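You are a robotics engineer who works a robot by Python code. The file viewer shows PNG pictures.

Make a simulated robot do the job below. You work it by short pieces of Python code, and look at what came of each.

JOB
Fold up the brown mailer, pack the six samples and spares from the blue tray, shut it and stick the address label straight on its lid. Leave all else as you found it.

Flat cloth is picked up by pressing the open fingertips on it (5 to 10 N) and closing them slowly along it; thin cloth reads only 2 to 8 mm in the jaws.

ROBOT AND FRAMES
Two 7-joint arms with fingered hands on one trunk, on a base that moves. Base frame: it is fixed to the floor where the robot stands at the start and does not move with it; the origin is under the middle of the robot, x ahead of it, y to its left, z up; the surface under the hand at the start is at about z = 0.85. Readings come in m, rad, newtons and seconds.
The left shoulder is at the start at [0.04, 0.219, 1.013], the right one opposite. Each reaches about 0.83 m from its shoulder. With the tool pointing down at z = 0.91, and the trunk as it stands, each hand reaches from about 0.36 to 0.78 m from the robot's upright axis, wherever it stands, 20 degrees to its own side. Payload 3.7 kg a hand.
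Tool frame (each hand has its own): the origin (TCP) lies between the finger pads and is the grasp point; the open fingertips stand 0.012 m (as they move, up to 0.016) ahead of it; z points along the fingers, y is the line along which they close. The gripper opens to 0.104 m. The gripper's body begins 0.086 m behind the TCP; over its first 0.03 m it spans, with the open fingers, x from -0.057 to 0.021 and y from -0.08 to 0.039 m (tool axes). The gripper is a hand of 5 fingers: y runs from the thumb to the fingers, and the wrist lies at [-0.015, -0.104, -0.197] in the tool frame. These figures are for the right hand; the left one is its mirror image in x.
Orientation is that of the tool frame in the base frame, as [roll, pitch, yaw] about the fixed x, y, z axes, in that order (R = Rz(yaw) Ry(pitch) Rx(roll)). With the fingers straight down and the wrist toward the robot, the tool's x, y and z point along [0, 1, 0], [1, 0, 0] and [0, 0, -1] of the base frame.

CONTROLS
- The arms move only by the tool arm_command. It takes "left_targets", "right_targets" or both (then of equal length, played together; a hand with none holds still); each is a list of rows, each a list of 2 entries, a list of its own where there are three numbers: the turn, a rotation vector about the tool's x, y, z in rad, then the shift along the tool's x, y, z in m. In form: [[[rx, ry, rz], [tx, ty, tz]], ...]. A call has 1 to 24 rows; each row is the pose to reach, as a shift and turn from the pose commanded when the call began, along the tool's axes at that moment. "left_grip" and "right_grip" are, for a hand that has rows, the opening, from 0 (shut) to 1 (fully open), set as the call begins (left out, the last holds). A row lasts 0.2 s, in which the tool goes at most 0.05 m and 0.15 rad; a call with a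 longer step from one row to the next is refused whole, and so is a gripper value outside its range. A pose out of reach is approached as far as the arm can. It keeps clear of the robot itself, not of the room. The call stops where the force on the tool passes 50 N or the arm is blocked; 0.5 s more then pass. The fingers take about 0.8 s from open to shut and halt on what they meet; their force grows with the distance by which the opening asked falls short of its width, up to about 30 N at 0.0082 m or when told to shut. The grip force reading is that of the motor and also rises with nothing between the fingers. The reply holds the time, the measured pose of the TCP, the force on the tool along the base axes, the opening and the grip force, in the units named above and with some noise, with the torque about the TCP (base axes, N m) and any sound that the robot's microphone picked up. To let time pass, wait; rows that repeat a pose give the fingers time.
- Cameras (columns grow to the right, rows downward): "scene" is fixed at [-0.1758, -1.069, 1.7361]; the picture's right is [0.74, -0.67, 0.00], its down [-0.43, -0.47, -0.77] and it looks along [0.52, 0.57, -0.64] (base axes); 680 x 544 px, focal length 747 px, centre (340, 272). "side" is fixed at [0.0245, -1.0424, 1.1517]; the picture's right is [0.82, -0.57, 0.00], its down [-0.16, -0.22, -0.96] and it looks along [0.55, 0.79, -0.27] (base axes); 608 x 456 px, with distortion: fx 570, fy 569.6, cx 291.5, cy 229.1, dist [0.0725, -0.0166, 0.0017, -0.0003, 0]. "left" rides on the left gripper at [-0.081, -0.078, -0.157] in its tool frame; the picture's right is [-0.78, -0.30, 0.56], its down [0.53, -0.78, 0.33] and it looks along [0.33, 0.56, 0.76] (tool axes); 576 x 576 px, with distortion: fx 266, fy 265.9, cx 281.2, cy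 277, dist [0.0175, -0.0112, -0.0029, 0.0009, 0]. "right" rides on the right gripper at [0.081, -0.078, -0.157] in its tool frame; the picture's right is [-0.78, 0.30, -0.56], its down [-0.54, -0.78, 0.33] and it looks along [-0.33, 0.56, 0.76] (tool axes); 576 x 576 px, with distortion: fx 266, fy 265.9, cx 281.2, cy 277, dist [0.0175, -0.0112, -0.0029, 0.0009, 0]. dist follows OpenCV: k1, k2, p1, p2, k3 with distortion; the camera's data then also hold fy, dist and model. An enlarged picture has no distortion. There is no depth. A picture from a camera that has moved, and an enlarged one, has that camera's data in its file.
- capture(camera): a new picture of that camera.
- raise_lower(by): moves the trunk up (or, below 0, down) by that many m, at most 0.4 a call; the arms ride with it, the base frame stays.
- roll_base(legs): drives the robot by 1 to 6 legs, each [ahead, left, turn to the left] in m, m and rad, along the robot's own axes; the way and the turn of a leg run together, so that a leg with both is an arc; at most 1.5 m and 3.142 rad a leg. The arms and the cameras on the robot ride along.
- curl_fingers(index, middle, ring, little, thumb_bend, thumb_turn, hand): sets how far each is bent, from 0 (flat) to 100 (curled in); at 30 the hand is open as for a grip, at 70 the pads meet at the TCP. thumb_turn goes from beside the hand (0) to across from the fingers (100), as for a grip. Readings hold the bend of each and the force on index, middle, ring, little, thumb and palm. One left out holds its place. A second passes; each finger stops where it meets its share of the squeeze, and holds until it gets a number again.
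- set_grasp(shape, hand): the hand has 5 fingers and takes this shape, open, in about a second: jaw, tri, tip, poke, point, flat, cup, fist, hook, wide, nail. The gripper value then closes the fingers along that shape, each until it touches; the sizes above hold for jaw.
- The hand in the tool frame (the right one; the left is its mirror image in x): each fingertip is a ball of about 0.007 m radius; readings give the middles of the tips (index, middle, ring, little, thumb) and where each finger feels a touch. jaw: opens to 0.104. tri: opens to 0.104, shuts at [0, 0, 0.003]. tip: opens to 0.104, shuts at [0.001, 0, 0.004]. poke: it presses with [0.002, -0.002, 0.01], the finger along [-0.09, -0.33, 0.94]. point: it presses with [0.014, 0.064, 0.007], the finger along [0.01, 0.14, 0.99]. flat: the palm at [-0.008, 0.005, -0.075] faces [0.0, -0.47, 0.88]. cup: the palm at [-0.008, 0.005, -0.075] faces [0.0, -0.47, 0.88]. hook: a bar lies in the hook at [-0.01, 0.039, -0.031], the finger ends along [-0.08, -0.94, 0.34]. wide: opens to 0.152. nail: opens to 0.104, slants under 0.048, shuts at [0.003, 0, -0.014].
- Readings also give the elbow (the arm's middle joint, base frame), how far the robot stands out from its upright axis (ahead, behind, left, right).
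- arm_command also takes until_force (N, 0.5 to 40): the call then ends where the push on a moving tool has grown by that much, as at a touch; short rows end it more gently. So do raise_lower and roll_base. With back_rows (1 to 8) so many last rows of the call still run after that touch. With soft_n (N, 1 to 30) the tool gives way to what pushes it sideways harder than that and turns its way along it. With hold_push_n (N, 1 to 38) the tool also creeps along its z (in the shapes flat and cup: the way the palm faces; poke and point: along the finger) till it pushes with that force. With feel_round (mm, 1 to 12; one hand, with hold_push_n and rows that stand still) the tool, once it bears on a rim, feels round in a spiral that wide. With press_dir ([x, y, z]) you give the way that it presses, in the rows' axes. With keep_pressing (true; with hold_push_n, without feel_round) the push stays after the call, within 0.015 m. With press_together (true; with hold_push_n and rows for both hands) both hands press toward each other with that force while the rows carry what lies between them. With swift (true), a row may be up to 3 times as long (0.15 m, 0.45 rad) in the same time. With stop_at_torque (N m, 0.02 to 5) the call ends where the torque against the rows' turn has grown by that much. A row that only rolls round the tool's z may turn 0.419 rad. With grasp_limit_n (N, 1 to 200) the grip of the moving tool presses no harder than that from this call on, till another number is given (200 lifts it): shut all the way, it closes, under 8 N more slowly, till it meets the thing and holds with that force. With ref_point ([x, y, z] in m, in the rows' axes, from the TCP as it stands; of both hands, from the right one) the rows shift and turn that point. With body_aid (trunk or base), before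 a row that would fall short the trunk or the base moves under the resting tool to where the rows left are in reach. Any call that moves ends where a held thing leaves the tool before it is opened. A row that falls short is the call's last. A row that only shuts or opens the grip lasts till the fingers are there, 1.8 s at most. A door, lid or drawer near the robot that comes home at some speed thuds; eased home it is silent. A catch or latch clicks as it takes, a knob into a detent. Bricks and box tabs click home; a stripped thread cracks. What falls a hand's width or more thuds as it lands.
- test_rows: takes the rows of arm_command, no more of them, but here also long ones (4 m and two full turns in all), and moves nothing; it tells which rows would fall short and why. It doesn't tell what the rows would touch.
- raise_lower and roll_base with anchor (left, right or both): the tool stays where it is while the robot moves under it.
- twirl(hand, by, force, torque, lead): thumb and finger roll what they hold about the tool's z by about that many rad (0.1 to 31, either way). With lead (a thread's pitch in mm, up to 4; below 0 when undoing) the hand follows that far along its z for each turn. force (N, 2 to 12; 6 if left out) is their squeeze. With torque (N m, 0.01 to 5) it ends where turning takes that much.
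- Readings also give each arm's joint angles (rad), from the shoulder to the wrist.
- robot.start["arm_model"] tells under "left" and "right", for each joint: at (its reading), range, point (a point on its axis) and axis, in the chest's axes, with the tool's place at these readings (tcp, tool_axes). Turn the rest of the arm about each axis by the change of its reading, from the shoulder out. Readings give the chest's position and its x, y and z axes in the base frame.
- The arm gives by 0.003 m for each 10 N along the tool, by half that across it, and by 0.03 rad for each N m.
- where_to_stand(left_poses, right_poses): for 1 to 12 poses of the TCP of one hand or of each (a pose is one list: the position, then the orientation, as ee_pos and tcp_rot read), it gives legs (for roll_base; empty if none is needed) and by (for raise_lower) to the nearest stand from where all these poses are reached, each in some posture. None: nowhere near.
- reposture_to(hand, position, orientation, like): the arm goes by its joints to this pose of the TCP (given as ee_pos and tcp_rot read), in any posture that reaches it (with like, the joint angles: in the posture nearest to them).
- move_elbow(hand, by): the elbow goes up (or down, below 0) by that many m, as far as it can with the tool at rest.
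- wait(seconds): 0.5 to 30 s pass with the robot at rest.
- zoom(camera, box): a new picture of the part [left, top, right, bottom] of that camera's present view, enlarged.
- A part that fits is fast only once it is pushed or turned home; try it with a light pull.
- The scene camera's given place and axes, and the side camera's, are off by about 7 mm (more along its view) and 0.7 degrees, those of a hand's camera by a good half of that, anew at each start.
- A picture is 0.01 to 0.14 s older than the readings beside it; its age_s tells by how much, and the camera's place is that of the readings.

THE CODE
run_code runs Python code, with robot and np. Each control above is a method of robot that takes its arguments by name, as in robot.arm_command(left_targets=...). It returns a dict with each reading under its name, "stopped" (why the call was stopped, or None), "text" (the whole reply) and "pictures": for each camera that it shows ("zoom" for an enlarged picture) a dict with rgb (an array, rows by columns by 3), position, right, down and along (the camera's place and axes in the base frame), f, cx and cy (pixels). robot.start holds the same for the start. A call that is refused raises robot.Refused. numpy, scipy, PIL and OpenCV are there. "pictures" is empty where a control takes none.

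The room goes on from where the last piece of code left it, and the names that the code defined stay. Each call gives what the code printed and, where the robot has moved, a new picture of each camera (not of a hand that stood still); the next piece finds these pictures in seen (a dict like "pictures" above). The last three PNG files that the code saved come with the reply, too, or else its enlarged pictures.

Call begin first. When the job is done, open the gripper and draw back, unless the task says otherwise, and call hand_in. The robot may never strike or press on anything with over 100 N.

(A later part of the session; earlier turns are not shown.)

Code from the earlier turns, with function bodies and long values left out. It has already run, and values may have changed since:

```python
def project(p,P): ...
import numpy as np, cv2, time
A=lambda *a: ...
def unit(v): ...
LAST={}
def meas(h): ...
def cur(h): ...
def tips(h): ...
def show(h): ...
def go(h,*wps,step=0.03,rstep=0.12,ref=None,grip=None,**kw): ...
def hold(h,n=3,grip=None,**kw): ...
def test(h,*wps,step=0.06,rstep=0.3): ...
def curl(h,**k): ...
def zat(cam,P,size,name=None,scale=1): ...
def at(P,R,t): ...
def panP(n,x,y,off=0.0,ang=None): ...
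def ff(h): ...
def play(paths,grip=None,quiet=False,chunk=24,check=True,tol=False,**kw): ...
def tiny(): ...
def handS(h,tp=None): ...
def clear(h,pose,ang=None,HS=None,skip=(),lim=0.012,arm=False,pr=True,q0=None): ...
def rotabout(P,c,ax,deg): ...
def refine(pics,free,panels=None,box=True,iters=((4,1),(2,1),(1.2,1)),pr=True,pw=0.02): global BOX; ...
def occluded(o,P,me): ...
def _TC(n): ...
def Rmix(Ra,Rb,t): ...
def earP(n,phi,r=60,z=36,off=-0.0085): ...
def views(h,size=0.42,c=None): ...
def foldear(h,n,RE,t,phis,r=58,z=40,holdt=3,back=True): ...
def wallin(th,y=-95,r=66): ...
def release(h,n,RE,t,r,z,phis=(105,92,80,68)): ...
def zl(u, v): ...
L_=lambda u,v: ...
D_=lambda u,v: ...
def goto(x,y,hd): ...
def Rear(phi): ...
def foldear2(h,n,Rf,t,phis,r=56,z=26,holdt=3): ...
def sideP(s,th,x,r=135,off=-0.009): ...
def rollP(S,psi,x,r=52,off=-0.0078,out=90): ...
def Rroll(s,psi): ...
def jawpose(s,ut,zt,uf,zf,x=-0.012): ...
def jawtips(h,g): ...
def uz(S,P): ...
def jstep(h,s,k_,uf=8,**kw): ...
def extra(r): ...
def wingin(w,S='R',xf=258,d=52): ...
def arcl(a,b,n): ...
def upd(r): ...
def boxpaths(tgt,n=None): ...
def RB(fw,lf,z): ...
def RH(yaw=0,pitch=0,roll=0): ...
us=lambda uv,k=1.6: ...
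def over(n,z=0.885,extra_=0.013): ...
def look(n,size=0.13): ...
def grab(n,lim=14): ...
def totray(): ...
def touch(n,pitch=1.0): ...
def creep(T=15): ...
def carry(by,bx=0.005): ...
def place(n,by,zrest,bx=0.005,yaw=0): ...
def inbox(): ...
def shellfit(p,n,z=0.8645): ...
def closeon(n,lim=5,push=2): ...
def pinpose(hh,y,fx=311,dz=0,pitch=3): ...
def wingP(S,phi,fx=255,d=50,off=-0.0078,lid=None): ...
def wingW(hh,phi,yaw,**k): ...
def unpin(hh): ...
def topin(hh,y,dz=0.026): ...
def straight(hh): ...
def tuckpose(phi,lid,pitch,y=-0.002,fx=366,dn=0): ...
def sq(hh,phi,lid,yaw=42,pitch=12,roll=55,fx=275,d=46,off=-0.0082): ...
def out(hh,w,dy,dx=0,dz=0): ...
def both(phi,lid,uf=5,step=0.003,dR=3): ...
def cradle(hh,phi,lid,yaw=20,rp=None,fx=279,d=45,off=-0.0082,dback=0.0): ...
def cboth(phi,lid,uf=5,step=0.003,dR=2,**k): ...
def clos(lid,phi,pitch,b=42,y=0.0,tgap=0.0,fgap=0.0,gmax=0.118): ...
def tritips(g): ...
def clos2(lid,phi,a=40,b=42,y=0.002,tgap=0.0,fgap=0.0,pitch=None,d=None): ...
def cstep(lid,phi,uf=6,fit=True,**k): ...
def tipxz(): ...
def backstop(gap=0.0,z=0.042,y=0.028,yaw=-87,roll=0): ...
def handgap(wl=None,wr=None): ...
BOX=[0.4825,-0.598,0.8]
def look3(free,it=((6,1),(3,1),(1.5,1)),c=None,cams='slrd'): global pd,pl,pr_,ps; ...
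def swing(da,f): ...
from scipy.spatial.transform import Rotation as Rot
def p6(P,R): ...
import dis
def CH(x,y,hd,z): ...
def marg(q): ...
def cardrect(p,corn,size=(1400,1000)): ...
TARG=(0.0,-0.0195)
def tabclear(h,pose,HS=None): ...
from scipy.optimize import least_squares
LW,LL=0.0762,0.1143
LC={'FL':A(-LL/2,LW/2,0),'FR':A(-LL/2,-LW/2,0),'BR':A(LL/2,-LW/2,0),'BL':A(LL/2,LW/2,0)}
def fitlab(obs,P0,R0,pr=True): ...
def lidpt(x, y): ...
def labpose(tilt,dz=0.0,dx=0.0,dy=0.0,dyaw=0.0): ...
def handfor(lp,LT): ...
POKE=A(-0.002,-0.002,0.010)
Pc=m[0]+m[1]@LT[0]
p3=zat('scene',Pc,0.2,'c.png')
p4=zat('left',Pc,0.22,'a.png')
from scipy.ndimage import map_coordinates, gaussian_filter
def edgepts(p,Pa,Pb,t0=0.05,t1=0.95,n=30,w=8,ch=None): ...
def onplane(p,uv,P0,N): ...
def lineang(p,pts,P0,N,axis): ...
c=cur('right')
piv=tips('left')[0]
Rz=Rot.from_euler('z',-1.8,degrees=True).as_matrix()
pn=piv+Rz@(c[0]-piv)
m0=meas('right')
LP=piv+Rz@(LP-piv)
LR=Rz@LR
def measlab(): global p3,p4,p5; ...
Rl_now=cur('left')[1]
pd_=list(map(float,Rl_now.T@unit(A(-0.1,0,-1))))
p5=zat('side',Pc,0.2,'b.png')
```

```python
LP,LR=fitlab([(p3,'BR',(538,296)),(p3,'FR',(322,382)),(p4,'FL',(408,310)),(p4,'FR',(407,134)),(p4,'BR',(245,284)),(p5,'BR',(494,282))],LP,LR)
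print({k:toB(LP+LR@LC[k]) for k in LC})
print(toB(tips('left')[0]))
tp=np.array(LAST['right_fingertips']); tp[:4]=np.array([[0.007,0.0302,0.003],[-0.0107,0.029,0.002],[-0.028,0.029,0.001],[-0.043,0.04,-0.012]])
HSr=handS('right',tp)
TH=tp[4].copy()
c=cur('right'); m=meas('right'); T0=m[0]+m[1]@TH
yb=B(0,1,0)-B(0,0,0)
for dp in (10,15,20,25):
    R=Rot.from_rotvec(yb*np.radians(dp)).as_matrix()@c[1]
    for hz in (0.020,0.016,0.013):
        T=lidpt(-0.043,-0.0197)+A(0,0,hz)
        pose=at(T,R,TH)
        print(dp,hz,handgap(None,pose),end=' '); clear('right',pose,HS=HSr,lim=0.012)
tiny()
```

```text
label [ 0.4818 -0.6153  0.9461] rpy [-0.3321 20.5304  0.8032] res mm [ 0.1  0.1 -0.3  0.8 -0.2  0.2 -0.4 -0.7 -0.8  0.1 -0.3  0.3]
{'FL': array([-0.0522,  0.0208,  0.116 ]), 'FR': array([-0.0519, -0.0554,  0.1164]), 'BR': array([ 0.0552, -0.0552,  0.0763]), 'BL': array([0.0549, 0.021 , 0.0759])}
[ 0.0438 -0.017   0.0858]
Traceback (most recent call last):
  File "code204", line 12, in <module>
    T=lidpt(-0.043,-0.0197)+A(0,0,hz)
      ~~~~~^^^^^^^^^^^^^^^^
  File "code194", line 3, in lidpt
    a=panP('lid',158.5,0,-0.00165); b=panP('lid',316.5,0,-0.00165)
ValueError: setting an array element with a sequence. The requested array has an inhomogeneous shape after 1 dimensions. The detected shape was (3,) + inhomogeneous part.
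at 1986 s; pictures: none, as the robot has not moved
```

```python
THB=TH.copy()
import types
def users(name):
    out=[]
    for k,v in list(globals().items()):
        if isinstance(v,types.FunctionType):
            def walk(co):
                for ins in dis.get_instructions(co):
                    if ins.opname in('LOAD_GLOBAL','LOAD_NAME') and ins.argval==name: return True
                return any(walk(c) for c in co.co_consts if isinstance(c,types.CodeType))
            if walk(v.__code__): out.append(k)
    return out
for nme in ('TH','T0','T','N','H','H2','Rz','R','tp','LC','LW','LL','LP','LR','LT','LF','LY','CH','rg','Cn','Pc','Pk','yb'):
    print(nme, users(nme))
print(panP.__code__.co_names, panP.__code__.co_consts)
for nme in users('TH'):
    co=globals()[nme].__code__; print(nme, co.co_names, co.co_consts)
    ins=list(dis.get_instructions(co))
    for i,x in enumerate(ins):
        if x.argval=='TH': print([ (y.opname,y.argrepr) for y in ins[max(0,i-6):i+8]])
```

```text
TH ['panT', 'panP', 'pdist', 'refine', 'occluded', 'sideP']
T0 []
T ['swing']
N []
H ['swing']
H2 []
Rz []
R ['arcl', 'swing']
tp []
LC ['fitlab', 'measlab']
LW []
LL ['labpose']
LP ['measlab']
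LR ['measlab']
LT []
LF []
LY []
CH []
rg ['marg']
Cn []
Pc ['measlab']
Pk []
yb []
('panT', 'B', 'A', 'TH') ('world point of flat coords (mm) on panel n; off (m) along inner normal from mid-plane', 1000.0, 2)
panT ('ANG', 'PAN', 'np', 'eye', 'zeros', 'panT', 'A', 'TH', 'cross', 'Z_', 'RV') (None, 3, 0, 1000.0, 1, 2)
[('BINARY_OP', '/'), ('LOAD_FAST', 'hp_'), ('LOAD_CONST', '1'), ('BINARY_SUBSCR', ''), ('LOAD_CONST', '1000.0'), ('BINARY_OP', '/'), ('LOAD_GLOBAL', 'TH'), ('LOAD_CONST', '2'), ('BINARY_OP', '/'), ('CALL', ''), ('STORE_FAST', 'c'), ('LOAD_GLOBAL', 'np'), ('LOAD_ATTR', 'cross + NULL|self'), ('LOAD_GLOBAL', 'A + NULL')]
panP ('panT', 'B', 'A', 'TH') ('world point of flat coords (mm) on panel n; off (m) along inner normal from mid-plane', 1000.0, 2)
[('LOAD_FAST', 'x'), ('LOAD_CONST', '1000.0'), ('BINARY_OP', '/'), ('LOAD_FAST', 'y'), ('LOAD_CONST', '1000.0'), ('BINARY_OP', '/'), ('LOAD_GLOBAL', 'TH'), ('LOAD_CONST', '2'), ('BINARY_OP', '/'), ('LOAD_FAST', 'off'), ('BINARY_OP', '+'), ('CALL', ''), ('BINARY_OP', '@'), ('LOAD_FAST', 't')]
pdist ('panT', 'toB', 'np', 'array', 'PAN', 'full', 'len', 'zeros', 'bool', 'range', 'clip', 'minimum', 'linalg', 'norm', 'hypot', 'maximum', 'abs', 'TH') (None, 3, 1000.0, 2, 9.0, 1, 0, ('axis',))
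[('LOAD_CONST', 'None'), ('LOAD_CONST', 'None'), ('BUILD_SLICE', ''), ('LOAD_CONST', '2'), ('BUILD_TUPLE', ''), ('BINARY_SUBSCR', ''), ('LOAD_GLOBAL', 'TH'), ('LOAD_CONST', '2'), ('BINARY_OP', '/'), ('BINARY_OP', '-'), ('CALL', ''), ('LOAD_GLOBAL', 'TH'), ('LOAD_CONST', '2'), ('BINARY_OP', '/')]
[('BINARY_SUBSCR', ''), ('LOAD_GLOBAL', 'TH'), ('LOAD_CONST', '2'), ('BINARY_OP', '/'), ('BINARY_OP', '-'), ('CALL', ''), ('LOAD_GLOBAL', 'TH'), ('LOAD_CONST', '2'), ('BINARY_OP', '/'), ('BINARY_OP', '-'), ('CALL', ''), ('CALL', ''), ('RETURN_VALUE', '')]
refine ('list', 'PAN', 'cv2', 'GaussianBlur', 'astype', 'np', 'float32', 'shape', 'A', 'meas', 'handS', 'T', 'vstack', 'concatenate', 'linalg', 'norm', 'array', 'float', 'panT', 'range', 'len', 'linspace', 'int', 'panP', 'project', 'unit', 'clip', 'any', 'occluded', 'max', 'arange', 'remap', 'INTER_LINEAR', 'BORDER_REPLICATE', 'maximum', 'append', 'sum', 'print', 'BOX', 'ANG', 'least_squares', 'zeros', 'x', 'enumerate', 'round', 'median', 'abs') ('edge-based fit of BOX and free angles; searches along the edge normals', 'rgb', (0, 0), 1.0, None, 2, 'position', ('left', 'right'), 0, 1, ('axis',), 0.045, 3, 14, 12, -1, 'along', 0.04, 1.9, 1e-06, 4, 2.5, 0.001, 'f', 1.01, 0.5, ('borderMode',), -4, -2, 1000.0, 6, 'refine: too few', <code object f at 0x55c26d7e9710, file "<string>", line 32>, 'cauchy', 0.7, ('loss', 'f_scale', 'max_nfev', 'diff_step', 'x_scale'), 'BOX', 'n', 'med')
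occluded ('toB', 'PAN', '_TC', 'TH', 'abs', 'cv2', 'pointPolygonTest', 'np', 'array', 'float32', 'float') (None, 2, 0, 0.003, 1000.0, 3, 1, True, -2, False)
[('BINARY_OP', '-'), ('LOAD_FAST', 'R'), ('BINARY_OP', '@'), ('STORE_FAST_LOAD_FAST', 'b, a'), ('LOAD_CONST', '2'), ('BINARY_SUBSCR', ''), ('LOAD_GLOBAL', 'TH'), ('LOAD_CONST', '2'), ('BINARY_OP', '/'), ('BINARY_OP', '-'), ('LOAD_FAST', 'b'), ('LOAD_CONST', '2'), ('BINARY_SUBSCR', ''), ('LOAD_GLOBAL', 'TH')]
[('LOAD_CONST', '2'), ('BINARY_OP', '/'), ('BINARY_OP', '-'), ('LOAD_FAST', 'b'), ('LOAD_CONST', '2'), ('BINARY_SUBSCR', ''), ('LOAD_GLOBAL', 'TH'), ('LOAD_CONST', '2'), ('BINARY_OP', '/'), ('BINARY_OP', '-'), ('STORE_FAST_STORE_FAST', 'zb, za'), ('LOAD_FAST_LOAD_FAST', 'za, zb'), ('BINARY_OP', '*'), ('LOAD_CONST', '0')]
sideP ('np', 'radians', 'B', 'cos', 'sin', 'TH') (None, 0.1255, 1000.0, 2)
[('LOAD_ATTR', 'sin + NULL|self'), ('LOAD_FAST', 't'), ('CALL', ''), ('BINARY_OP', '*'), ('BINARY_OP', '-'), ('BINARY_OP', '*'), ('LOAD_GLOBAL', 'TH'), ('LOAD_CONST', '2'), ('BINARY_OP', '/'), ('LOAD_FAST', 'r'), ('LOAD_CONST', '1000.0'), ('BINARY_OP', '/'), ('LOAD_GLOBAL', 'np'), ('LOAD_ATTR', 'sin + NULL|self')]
at 1986 s; pictures: none, as the robot has not moved
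```

```python
TH=0.0033
print(lidpt(LL/2,-0.0195), 'expected [0.5375 -0.6169 0.9289]')
for dp in (10,15,20,25):
    Rr=Rot.from_rotvec(yb*np.radians(dp)).as_matrix()@c[1]
    for hz in (0.020,0.016,0.013):
        Tt=lidpt(-0.043,-0.0197)+A(0,0,hz)
        pose=at(Tt,Rr,THB)
        print(dp,hz,handgap(None,pose),end=' '); clear('right',pose,HS=HSr,lim=0.012)
tiny()
```

```text
[ 0.5375 -0.6169  0.9289] expected [0.5375 -0.6169 0.9289]
10 0.02 (29, 'palm', 'index_tip') [(-1, 'front', 'thumb'), (1, 'lid', 'thumb'), (5, 'tuck', 'thumb')] 
10 0.016 (31, 'palm', 'index_tip') [(-5, 'front', 'thumb'), (-3, 'lid', 'thumb'), (1, 'tuck', 'thumb')] 
10 0.013 (32, 'palm', 'index_tip') [(-8, 'front', 'thumb'), (-6, 'lid', 'thumb'), (-2, 'tuck', 'thumb')] 
15 0.02 (26, 'palm', 'index_tip') [(2, 'front', 'thumb'), (3, 'lid', 'thumb'), (7, 'tuck', 'thumb')] 
15 0.016 (27, 'palm', 'index') [(-2, 'front', 'thumb'), (-1, 'lid', 'thumb'), (4, 'tuck', 'thumb')] 
15 0.013 (28, 'thumb_tip', 'index_tip') [(-5, 'front', 'thumb'), (-4, 'lid', 'thumb'), (1, 'tuck', 'thumb')] 
20 0.02 (22, 'palm', 'index') [(5, 'front', 'thumb'), (6, 'lid', 'thumb'), (9, 'tuck', 'thumb')] 
20 0.016 (23, 'palm', 'index') [(1, 'front', 'thumb'), (2, 'lid', 'thumb'), (5, 'tuck', 'thumb')] 
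20 0.013 (23, 'thumb_tip', 'index_tip') [(-1, 'front', 'thumb'), (-1, 'lid', 'thumb'), (3, 'tuck', 'thumb')] 
25 0.02 (18, 'palm', 'index') [(7, 'front', 'thumb'), (8, 'lid', 'thumb'), (11, 'tuck', 'thumb')] 
25 0.016 (20, 'thumb_tip', 'index_tip') [(4, 'front', 'thumb'), (4, 'lid', 'thumb'), (7, 'tuck', 'thumb')] 
25 0.013 (19, 'thumb_tip', 'index_tip') [(1, 'front', 'thumb'), (1, 'lid', 'thumb'), (5, 'tuck', 'thumb')]
at 1986 s; pictures: z.png
```

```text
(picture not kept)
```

```python
c=cur('right'); m=meas('right'); offs=c[0]-m[0]; print(offs)
Rr=Rot.from_rotvec(yb*np.radians(19)).as_matrix()@c[1]
HSr=handS('right')
def thpose(x,z): return at(B(x,-0.0197,z),Rr,THB)
path=[thpose(-0.043,0.0935),thpose(-0.052,0.0935),thpose(-0.060,0.0935),thpose(-0.068,0.0935),thpose(-0.076,0.0935)]
for p_ in path: print(handgap(None,p_),end=' '); clear('right',p_,HS=HSr,lim=0.012)
print(test('right',*path))
go('right',path[0],step=0.002,rstep=0.03,ref=THB,until_force=3)
show('left'); show('right'); print(toB(tips('right')[4]), toB(tips('left')[0]), 'still pressing' in LAST['text'])
p3=zat('scene',Pc,0.2,'c.png'); p4=zat('left',Pc,0.22,'a.png'); p5=zat('side',Pc,0.2,'b.png')
```

```text
[0.0022 0.0012 0.0006]
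(23, 'palm', 'index') [(5, 'front', 'thumb'), (5, 'lid', 'thumb'), (9, 'tuck', 'thumb')] 
(31, 'palm', 'index') [(1, 'front', 'thumb'), (6, 'lid', 'thumb'), (8, 'tuck', 'thumb')] 
(38, 'palm', 'index_tip') [(0, 'front', 'thumb'), (8, 'lid', 'thumb'), (9, 'tuck', 'thumb')] 
(45, 'palm', 'index_tip') [(3, 'front', 'thumb'), (11, 'lid', 'thumb_tip')] 
(52, 'palm', 'index_tip') [(6, 'front', 'thumb_tip')] 
every row is in reach
right fingertips at the last pose, as now bent (base frame): [[0.441, -0.605, 0.987], [0.442, -0.622, 0.99], [0.44, -0.638, 0.995], [0.428, -0.652, 1.011], [0.404, -0.619, 0.944]]
left p [ 0.5245 -0.6113  0.9377] rpy [150.2  -0.1  22.7] F [0.0, -0.2, 1.7] gap 0.0 ff [1.3, 0.1, 0.0, 0.1, 0.0, 0.1] q [ 0.94  0.43 -0.76  1.26  1.43 -0.75 -0.61]
right p [ 0.4371 -0.6176  0.9492] rpy [128.2   7.1  93.9] F [0.2, 0.5, -0.2] gap 0.0437 ff [0.1, 0.1, 0.1, 0.0, 0.2, 0.0] q [ 1.08  0.45 -1.57  1.84 -0.51 -1.09  1.53]
[-0.0448 -0.0204  0.0928] [ 0.0424 -0.0147  0.0864] True
at 1989 s; pictures: scene, right, side, c.png, a.png, b.png
```

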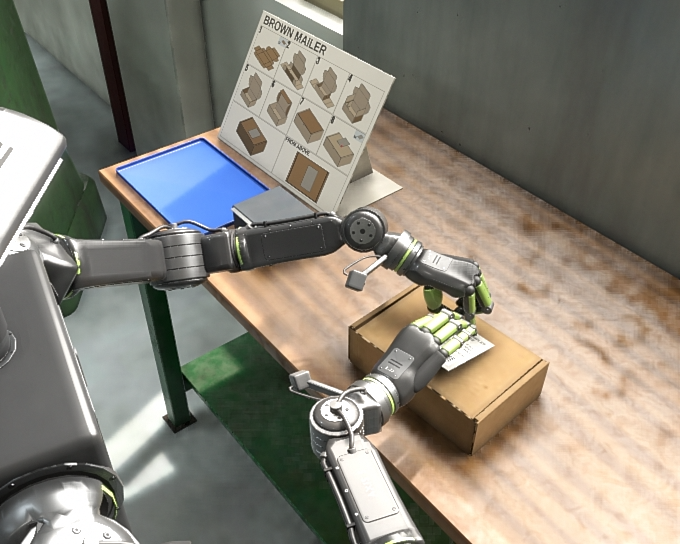

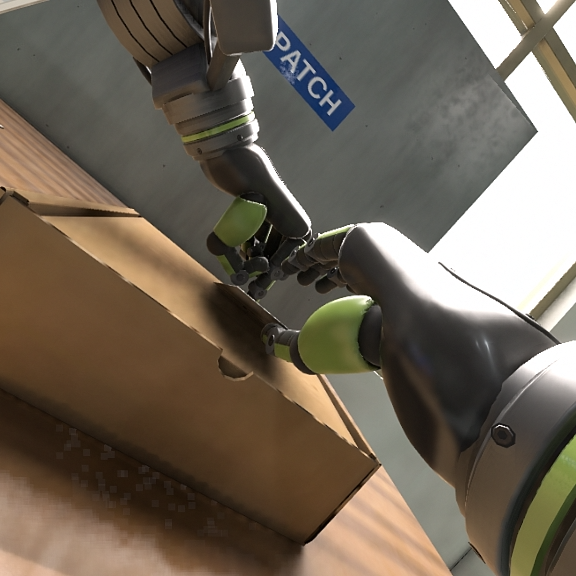

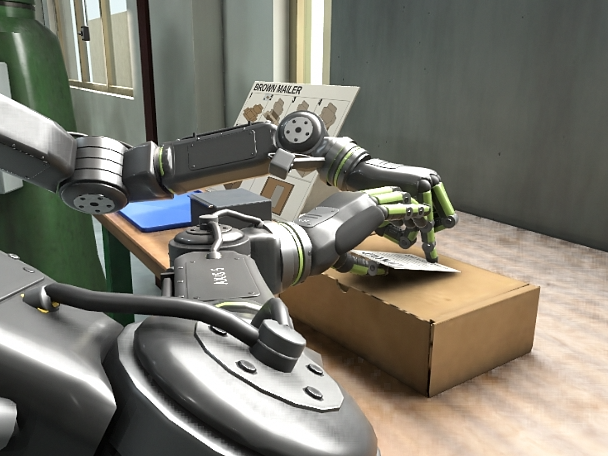

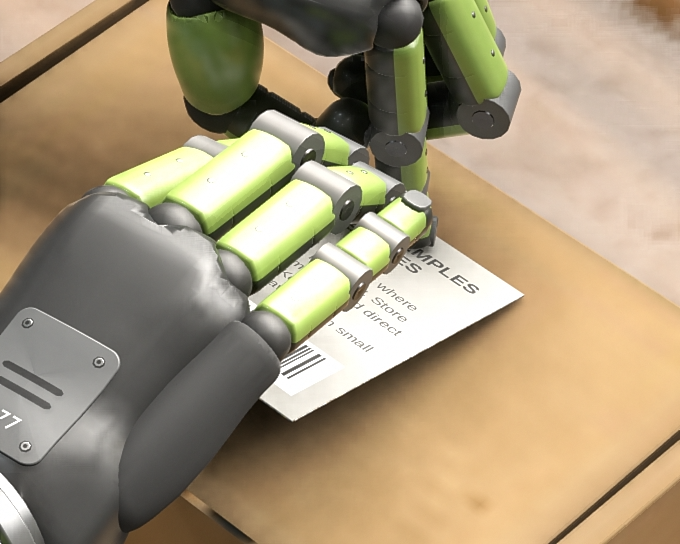

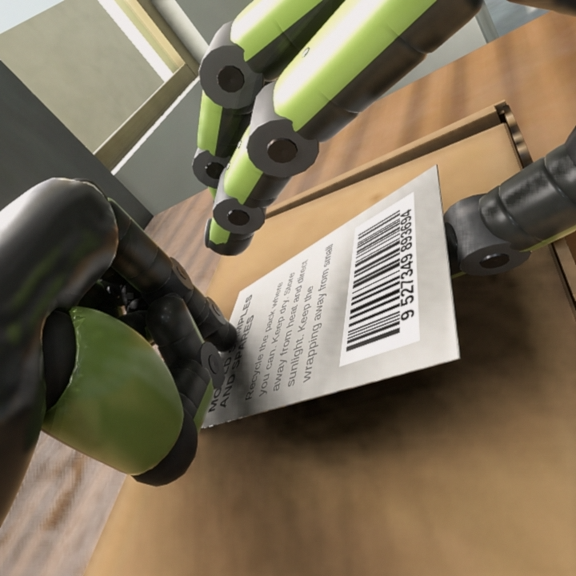

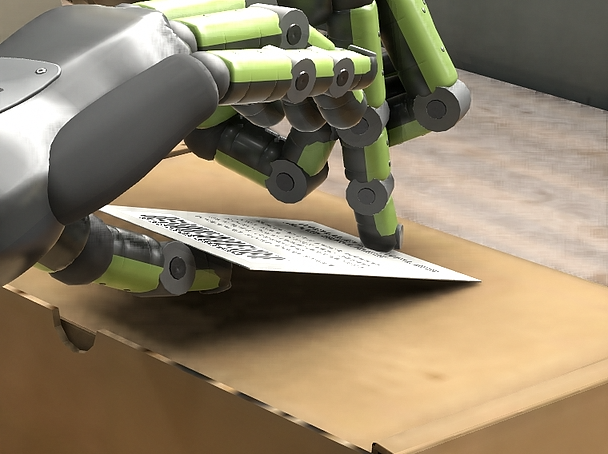

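```python
LP,LR=fitlab([(p3,'BR',(523,296)),(p3,'FR',(293,421)),(p4,'FL',(460,358)),(p4,'FR',(437,165)),(p4,'BR',(240,291)),(p5,'BR',(482,281)),(p5,'FR',(251,269)),(p5,'BL',(310,221))],LP,LR)
print({k:toB(LP+LR@LC[k]) for k in LC})
measlab()
```

```text
label [ 0.4794 -0.611   0.9391] rpy [ 0.6245 13.893   0.8769] res mm [ 0.6 -1.   0.3 -0.8  0.1 -0.1  0.5 -0.5  0.1  0.6 -0.3  0.7 -0.3  0.5  0.5  0. ]
{'FL': array([-0.0563,  0.025 ,  0.1033]), 'FR': array([-0.0563, -0.0512,  0.1024]), 'BR': array([ 0.0546, -0.0508,  0.075 ]), 'BL': array([0.0546, 0.0254, 0.0758])}
scene far edge (np.float64(0.66), 0.0534, 29, 0.04) (np.float64(0.66), 0.0534, 29, 0.04)
scene right edge (np.float64(0.3), -0.0515, 30, 0.04)
left left edge (np.float64(0.06), 0.025, 28, 0.06)
left near edge (np.float64(0.3), -0.0561, 30, 0.04)
at 1989 s; pictures: c.png, a.png
```

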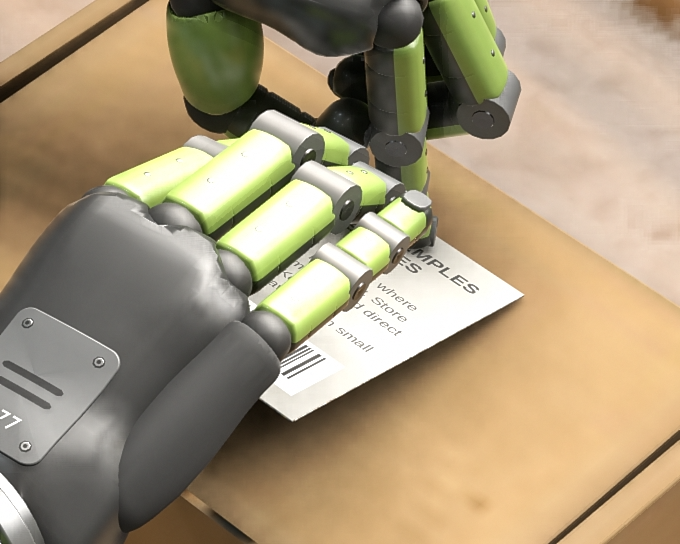

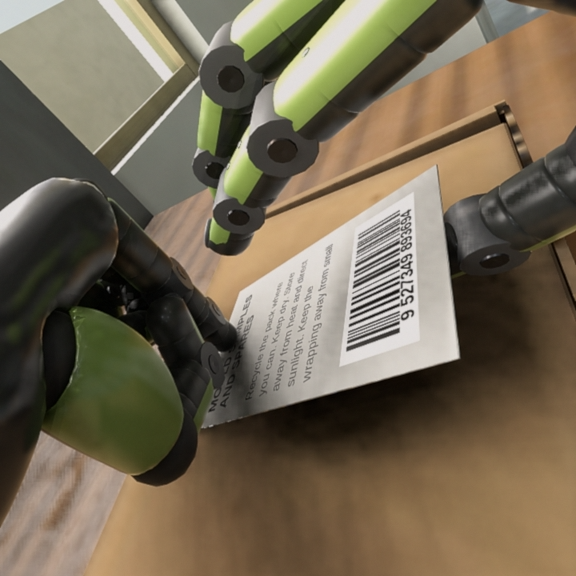

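```python
def lshift(dx,dy,n=3,Fp=2.0):
    c=cur('left')
    d=B(dx,dy,0)-B(0,0,0)
    dt=c[1].T@d
    rows=[[[0,0,0],list(map(float,dt*(i+1)/n))] for i in range(n)]
    pdv=list(map(float,c[1].T@unit(A(0,0,-1))))
    go('left',(c[0]+d,c[1]),step=np.linalg.norm(d)/n+1e-5,hold_push_n=Fp,keep_pressing=True,press_dir=pdv)
print(cur('left')[0]-meas('left')[0])
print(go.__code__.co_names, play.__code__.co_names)
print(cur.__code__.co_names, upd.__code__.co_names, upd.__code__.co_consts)
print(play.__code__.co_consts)
```

```text
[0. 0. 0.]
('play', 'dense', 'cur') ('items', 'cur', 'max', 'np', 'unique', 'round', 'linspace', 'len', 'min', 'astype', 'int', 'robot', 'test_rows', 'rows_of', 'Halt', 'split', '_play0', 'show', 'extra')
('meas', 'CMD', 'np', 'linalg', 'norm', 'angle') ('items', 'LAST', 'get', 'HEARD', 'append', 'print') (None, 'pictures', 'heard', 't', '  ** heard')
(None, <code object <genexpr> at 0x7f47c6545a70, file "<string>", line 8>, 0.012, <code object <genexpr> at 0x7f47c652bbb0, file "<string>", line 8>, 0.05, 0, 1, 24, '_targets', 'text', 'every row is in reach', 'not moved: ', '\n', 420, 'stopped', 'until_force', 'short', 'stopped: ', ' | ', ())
at 1989 s; pictures: none, as the robot has not moved
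```

```python
lshift(0.0015,-0.003)
show('left'); show('right'); print(toB(tips('right')[4]), toB(tips('left')[0]), LAST['left_fingertips'][0], 'still pressing' in LAST['text'])
LP=LP+B(0.0015,-0.003,0)-B(0,0,0)
measlab(); p5=zat('side',Pc,0.2,'b.png')
```

```text
left p [ 0.5263 -0.6142  0.9382] rpy [150.1  -0.1  22.7] F [0.4, 1.3, 0.8] gap 0.0 ff [0.6, 0.0, 0.0, 0.0, 0.0, 0.0] q [ 0.95  0.42 -0.77  1.25  1.43 -0.75 -0.61]
right p [ 0.4372 -0.6177  0.9492] rpy [128.2   7.1  93.9] F [-0.3, -0.4, -0.3] gap 0.0432 ff [0.1, 0.0, 0.0, 0.1, 0.2, 0.1] q [ 1.08  0.45 -1.57  1.84 -0.51 -1.09  1.53]
[-0.0445 -0.0185  0.0929] [ 0.0451 -0.0203  0.0865] [-0.0022, 0.0018, 0.003] True
scene far edge (np.float64(0.7), 0.0526, 26, 0.04) (np.float64(0.18), 0.0526, 30, 0.1)
scene right edge (np.float64(0.2), -0.0526, 28, 0.04)
left left edge (np.float64(0.15), 0.0237, 29, 0.09)
left near edge (np.float64(-0.67), -0.0567, 28, 0.01)
at 1990 s; pictures: scene, left, side, c.png, a.png, b.png
```

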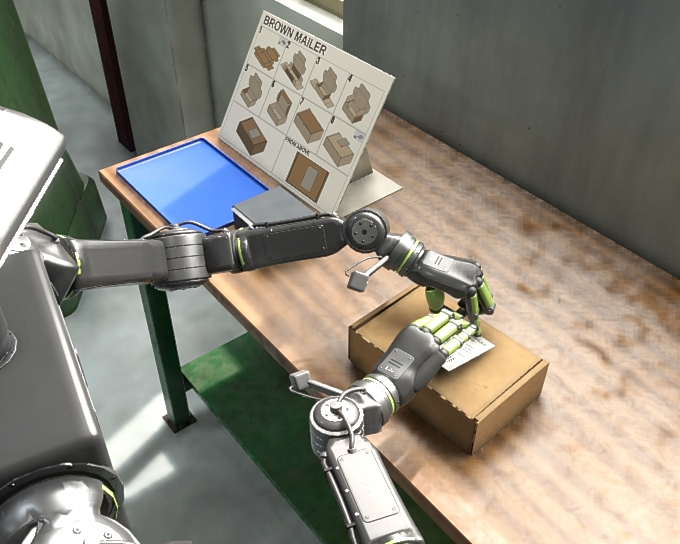

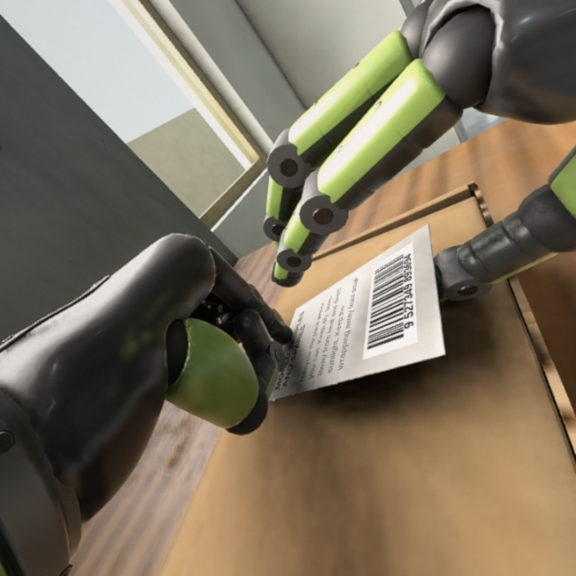

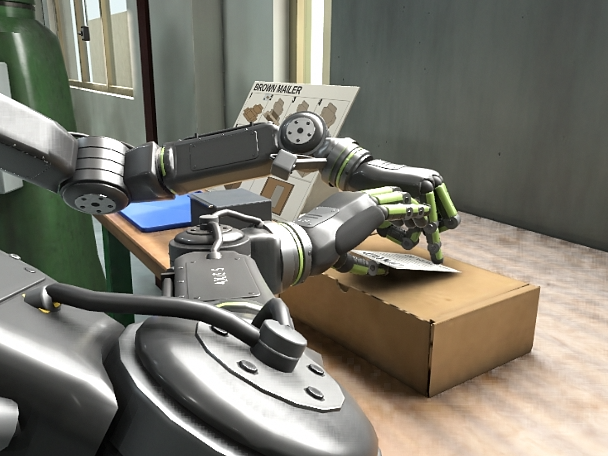

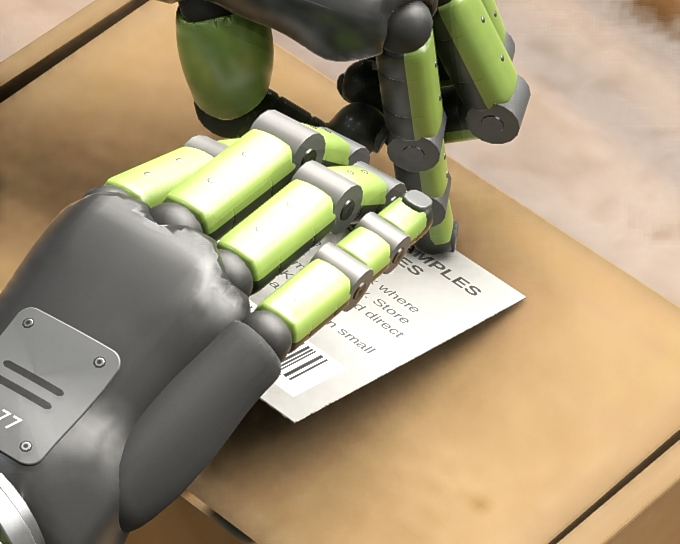

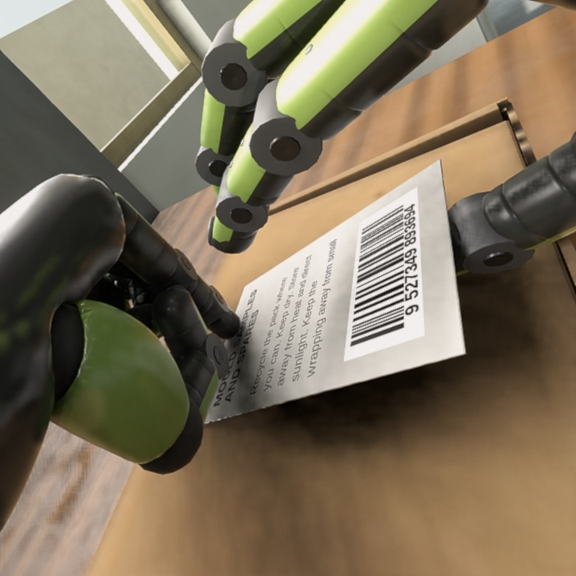

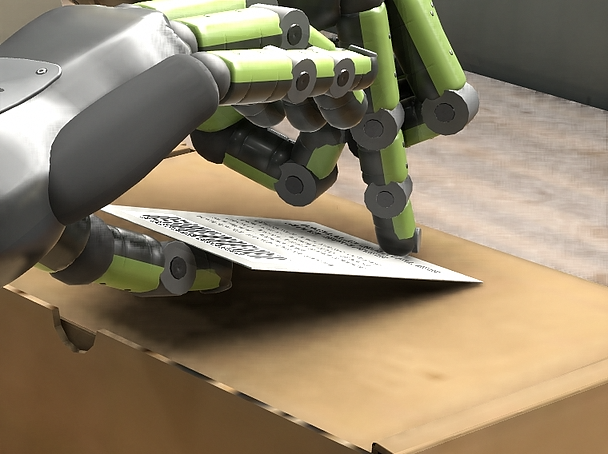

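```python
curl('right',index=60,middle=60,ring=60,little=50)
hold('right',1,grasp_limit_n=6)
curl('right',index=70,middle=71,ring=71)
for i in range(3):
    print(LAST['right_bend'], ff('right'))
    if sum(ff('right')[:3])>3: break
    hold('right',3)
print(LAST['right_fingertips'], LAST.get('right_touch'))
c=cur('left')
go('left',(meas('left')[0]+A(0,0,0.02),c[1]),step=0.005)
show('left'); show('right')
p3=zat('scene',Pc,0.2,'c.png'); p4=zat('left',Pc,0.22,'a.png'); p5=zat('side',Pc,0.2,'b.png')
```

```text
[64.0, 64.0, 64.0, 50.0, 74.0, 100.0] [0.0, 0.0, 0.1, 0.1, 0.3, 0.1]
[67.0, 71.0, 71.0, 50.0, 72.0, 100.0] [0.6, 1.1, 0.1, 0.0, 1.5, 0.1]
[68.0, 71.0, 71.0, 50.0, 72.0, 100.0] [1.0, 2.0, 0.0, 0.0, 2.6, 0.0]
[[0.0059, 0.0081, 0.0039], [-0.0096, 0.0051, 0.0017], [-0.0273, 0.0048, -0.0018], [-0.0426, 0.0349, -0.012], [0.0002, -0.0084, 0.0028]] [[0.007, 0.0033, 0.0072], [-0.0074, 0.0022, 0.0077], None, None, [0.0, -0.007, -0.012]]
left p [ 0.5266 -0.6136  0.956 ] rpy [150.1  -0.1  22.8] F [0.9, 0.4, 0.3] gap 0.0 ff [0.0, 0.0, 0.0, 0.1, 0.0, 0.0] q [ 0.97  0.43 -0.76  1.26  1.41 -0.77 -0.57]
right p [ 0.4372 -0.6177  0.9493] rpy [128.1   7.1  93.9] F [0.3, -0.1, 0.8] gap 0.0026 ff [1.1, 2.1, 0.0, 0.0, 2.6, 0.1] q [ 1.08  0.45 -1.57  1.84 -0.51 -1.1   1.53]
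at 1997 s; pictures: scene, right, left, side, c.png, a.png, b.png
```

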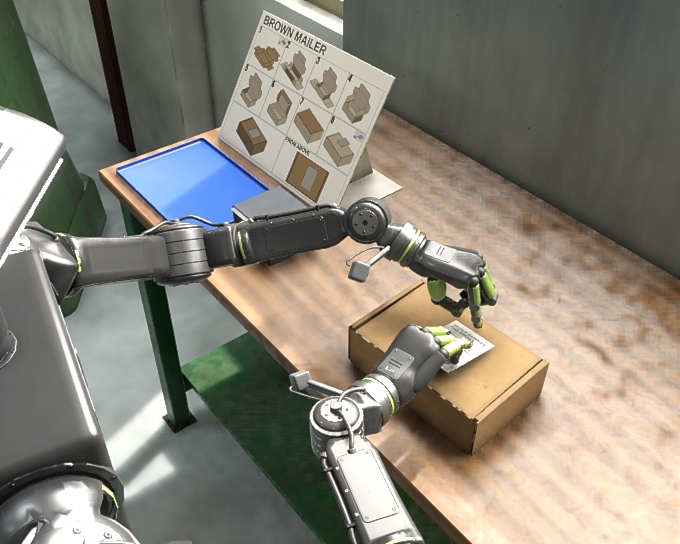

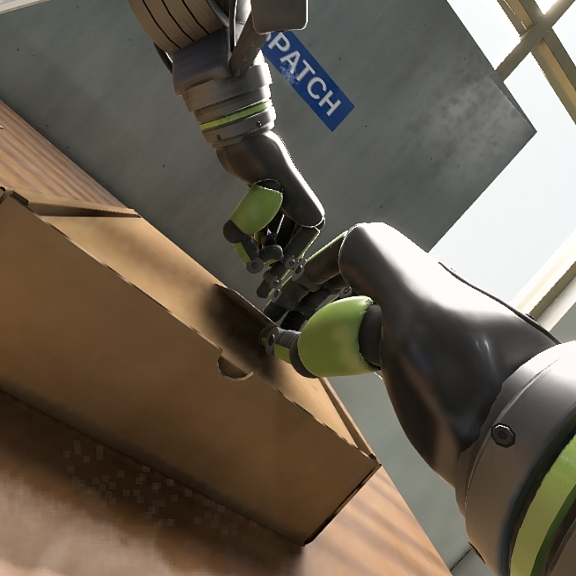

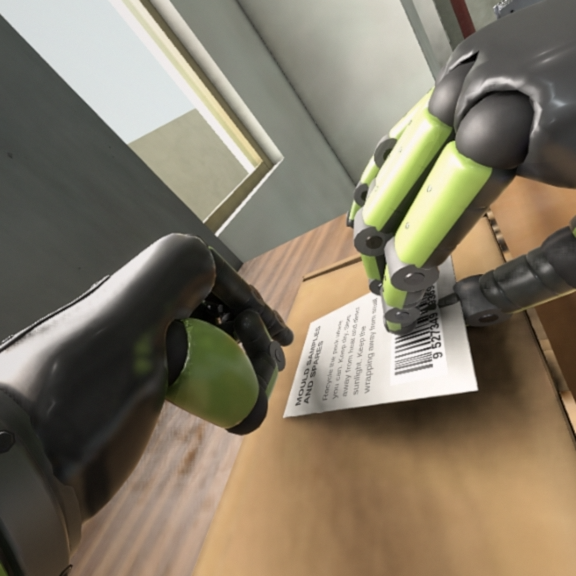

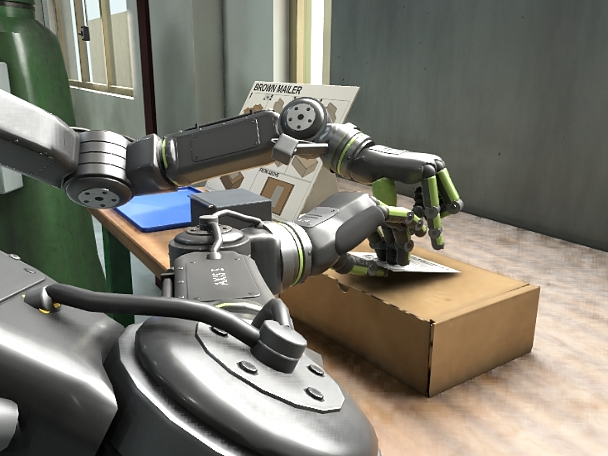

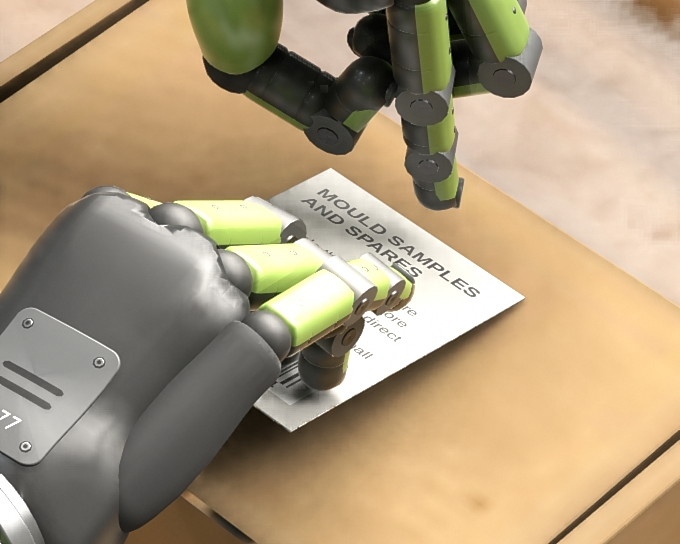

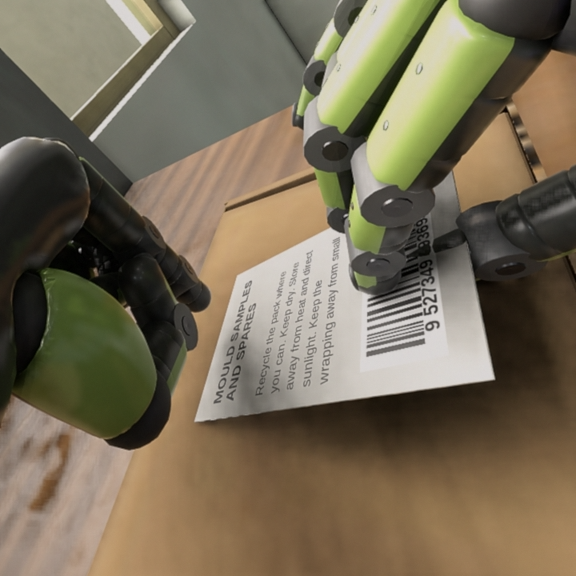

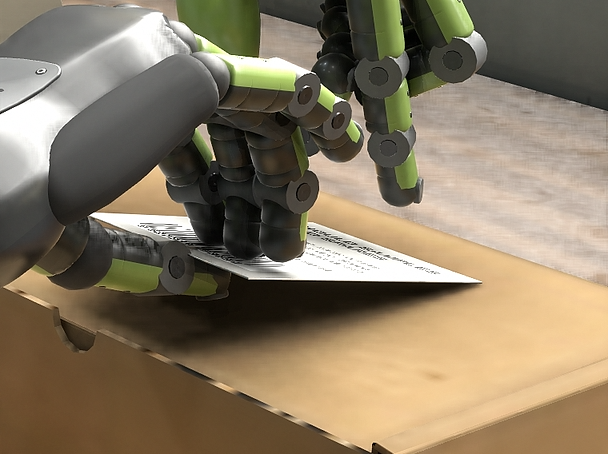

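```python
def labedgefit(pics,P0,R0,ws=(10,5,3),pr=True,flat=False):
    P,Rm=P0.copy(),R0.copy()
    order=['FL','FR','BR','BL']
    for w in ws:
        data=[]
        for p in pics:
            im=gaussian_filter(p['rgb'].astype(float),(0.8,0.8,0))
            sc=np.linalg.norm(P-np.array(p['position']))/p['f']*1000
            cen=np.ravel(project(p,P))
            for i in range(4):
                a,b=LC[order[i]],LC[order[(i+1)%4]]
                ua=np.ravel(project(p,P+Rm@a)); ub=np.ravel(project(p,P+Rm@b)); d=unit(ub-ua); nn=A(-d[1],d[0])
                if nn@((ua+ub)/2-cen)<0: nn=-nn
                s=np.arange(-w-3,w+3.01,0.25)
                for t in np.linspace(0.04,0.96,24):
                    q=a+(b-a)*t; c=np.ravel(project(p,P+Rm@q))
                    xy=c[None]+s[:,None]*nn[None]
                    if xy.min()<2 or xy[:,0].max()>im.shape[1]-2 or xy[:,1].max()>im.shape[0]-2: continue
                    v=np.stack([map_coordinates(im[...,k],[xy[:,1],xy[:,0]],order=1) for k in range(3)],1)
                    g=-np.gradient(v[:,2]); g2=g.copy(); g2[:12]=0; g2[-12:]=0
                    j=np.argmax(g2)
                    if g2[j]<1.2: continue
                    vin,vout=v[j-11],v[j+11]
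                    if vin[2]<0.78*vin[0] or vin[2]<80: continue   # inside must be white/grey
                    if not(vout[0]>1.15*vout[1]*0.97 and vout[2]<0.8*vout[0]): continue  # outside brown
                    gg=np.maximum(g[j-4:j+5],0); data.append((p,q,c+nn*np.sum(s[j-4:j+5]*gg)/gg.sum(),nn,sc,i))
        def f(x):
            R=Rot.from_rotvec(x[3:]).as_matrix()@Rm
            r=[(np.ravel(project(p,P+x[:3]+R@q))-uv)@nn*sc for p,q,uv,nn,sc,i in data]
            return np.r_[r,x[:3]*100,x[3:]*5]
        sol=least_squares(f,np.zeros(6),x_scale=[.01]*3+[.1]*3,loss='cauchy',f_scale=0.5)
        P=P+sol.x[:3]; Rm=Rot.from_rotvec(sol.x[3:]).as_matrix()@Rm
    if pr:
        e=Rot.from_matrix(Rm).as_euler('xyz',degrees=True)
        E=toB(P+Rm@A(LL/2,0,0))
        print('n',len(data),'med %.2f'%np.median(np.abs(sol.fun[:-6])),'roll %.1f tilt %.1f yaw rel %.2f'%(e[0],e[1],e[2]-BOX[2]),'far mid',E,'near mid',toB(P-Rm@A(LL/2,0,0)))
    return P,Rm
def lablook(ws=(12,6,3)):
    global p3,p4,p5,LP,LR
    p3=zat('scene',Pc,0.2,'c.png'); p4=zat('left',Pc,0.22,'a.png'); p5=zat('side',Pc,0.2,'b.png')
    LP,LR=labedgefit([p3,p4,p5],LP,LR,ws)
LP,LR=fitlab([(p3,'BR',(525,297)),(p3,'FR',(290,431)),(p3,'BL',(331,168)),(p4,'FL',(495,379)),(p4,'BL',(194,421)),(p4,'BR',(241,271)),(p5,'BR',(482,282)),(p5,'FR',(248,279))],LP,LR)
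LP,LR=labedgefit([p3,p4,p5],LP,LR)
E=toB(LP+LR@A(LL/2,0,0))
d=B(LL/2+0.001-E[0],TARG[1]-E[1],0)-B(0,0,0); print(d)
c=cur('right'); m0=meas('right')
go('right',(c[0]+d+A(0,0,0.0008),c[1]),step=0.0015,until_force=3)
hold('right',2)
print(meas('right')[0]-m0[0]); show('right')
LP=LP+meas('right')[0]-m0[0]
lablook((20,10,5,3))
```

```text
label [ 0.476  -0.6136  0.9393] rpy [ 0.0911 12.6001  0.4259] res mm [ 0.6  0.7  0.1  0.2  0.3  0.1  0.4 -0.2 -0.3 -0.  -1.4  1.1  0.1  0.2 -0.8 -0.5]
n 200 med 0.14 roll 0.2 tilt 12.6 yaw rel 0.09 far mid [ 0.052  -0.0151  0.0766] near mid [-0.0596 -0.0153  0.1015]
[ 0.0062 -0.0043  0.    ]
[ 0.0069 -0.0041  0.0018]
right p [ 0.4441 -0.6218  0.9511] rpy [128.1   7.1  93.9] F [0.1, -0.2, 0.4] gap 0.0024 ff [0.9, 1.9, 0.0, 0.0, 2.6, 0.1] q [ 1.08  0.45 -1.56  1.83 -0.51 -1.07  1.53]
n 199 med 0.13 roll 0.2 tilt 13.0 yaw rel 0.65 far mid [ 0.0581 -0.0182  0.0765] near mid [-0.0533 -0.0195  0.1023]
at 1999 s; pictures: scene, right, side, c.png, a.png, b.png
```

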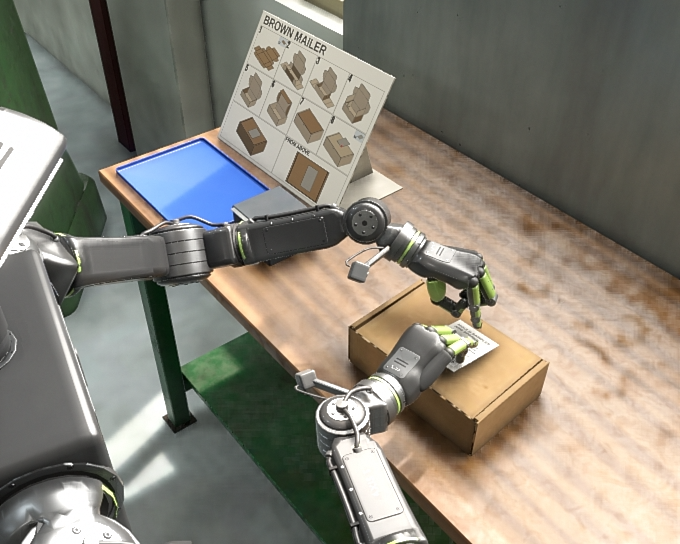

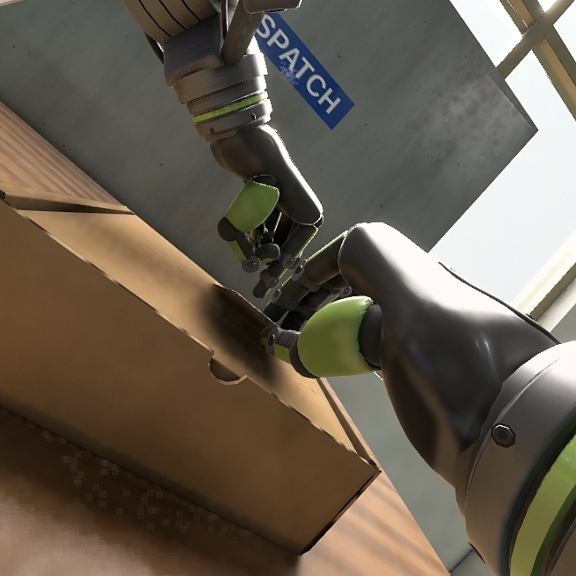

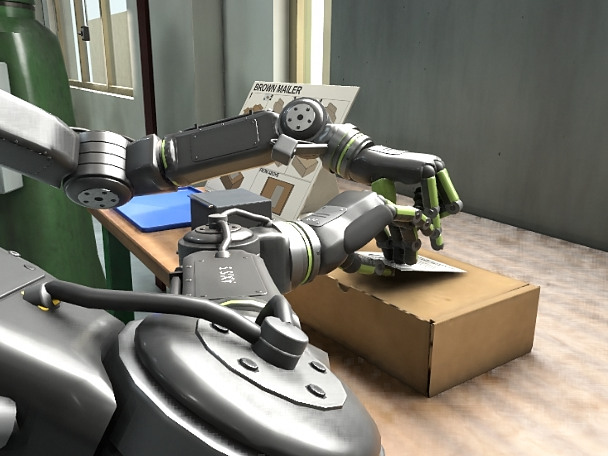

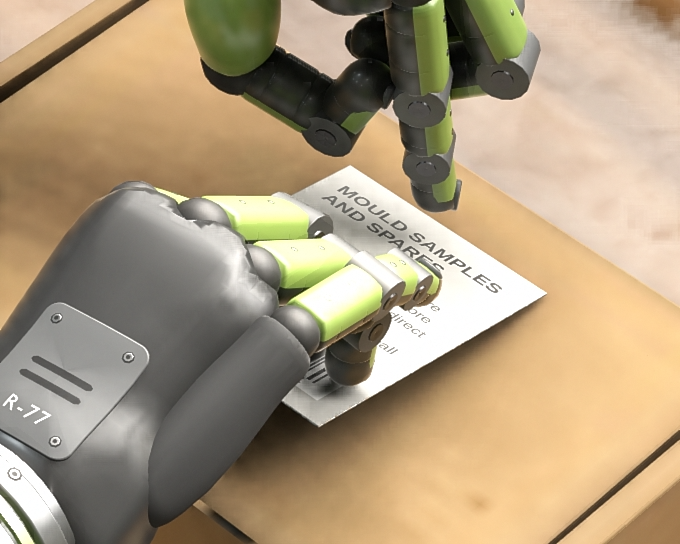

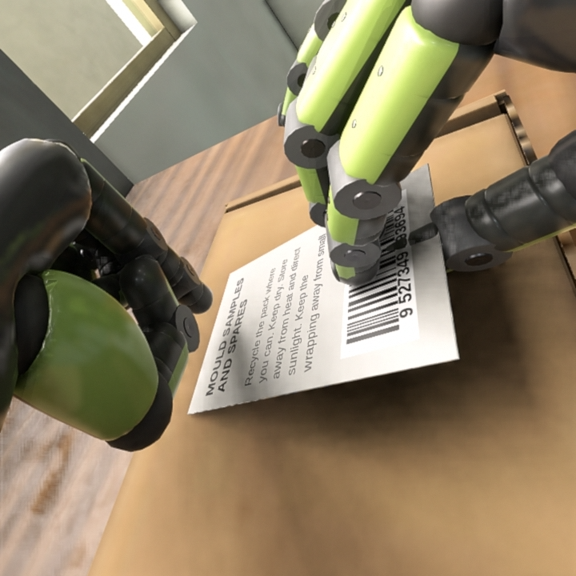

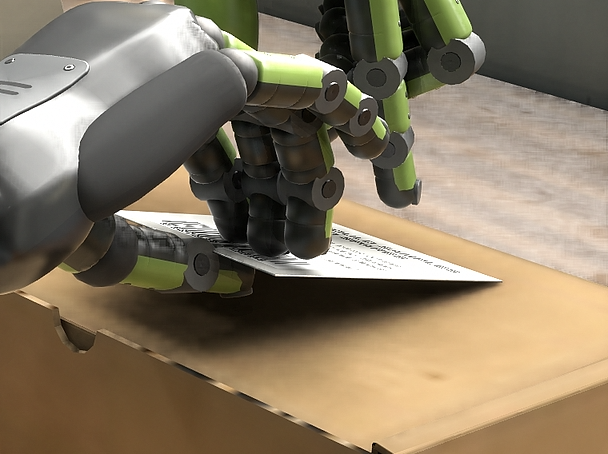

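```python
c=cur('right')
piv=tips('right')[1]
Rz=Rot.from_euler('z',-0.9,degrees=True).as_matrix()
go('right',(piv+Rz@(c[0]-piv),Rz@c[1]),step=0.001,rstep=0.006)
Rl=BR(-70,39)
Pk=LP+LR@A(LL/2-0.017,-0.001,0); print(toB(Pk))
lp0=at(Pk,Rl,POKE)
clear('left',lp0,lim=0.03); print(handgap(lp0,None))
go('left',at(Pk+A(0.001,0,0.02),Rl,POKE),at(Pk+A(0.001,0,0.006),Rl,POKE),step=0.01)
go('left',at(Pk+A(0.001,0,-0.005),Rl,POKE),step=0.001,until_force=1.5)
hold('left',3); print(LAST['left_mean force'],LAST.get('left_touch'), LAST['left_fingertips'][0])
show('left'); show('right'); print(toB(tips('left')[0]))
lablook()
```

```text
[ 0.0415 -0.0194  0.0803]
[(3, 'lid', 'index_tip')] 
(44, 'thumb_tip', 'index')
  >> stopped in row 7 (left hand): the force on the tool changed by as much as was asked; the commanded pose now lies on the row's line, as far along as the tool got stopped in row 7 (left hand): the force on the tool changed by as much as was asked; the commanded pose now lies on the row's line, as far along as the tool got
[0.07, 0.0, 0.64] [[-0.0044, -0.005, 0.0069], None, None, None, None] [-0.0021, 0.0007, 0.003]
left p [ 0.5228 -0.6127  0.9403] rpy [141.1  -0.1  20.5] F [0.7, 0.6, 0.8] gap 0.0 ff [0.7, 0.1, 0.0, 0.0, 0.1, 0.0] q [ 0.84  0.41 -0.64  1.25  1.61 -0.7  -0.88]
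right p [ 0.4445 -0.622   0.9509] rpy [128.5   7.4  93.1] F [0.1, -0.3, 0.9] gap 0.0023 ff [0.9, 1.9, 0.0, 0.0, 2.6, 0.0] q [ 1.08  0.44 -1.56  1.82 -0.5  -1.09  1.52]
[ 0.0413 -0.0181  0.0884]
n 149 med 0.13 roll 0.1 tilt 12.7 yaw rel 0.21 far mid [ 0.0583 -0.0191  0.0767] near mid [-0.0532 -0.0195  0.1018]
at 2004 s; pictures: scene, left, side, c.png, a.png, b.png
```

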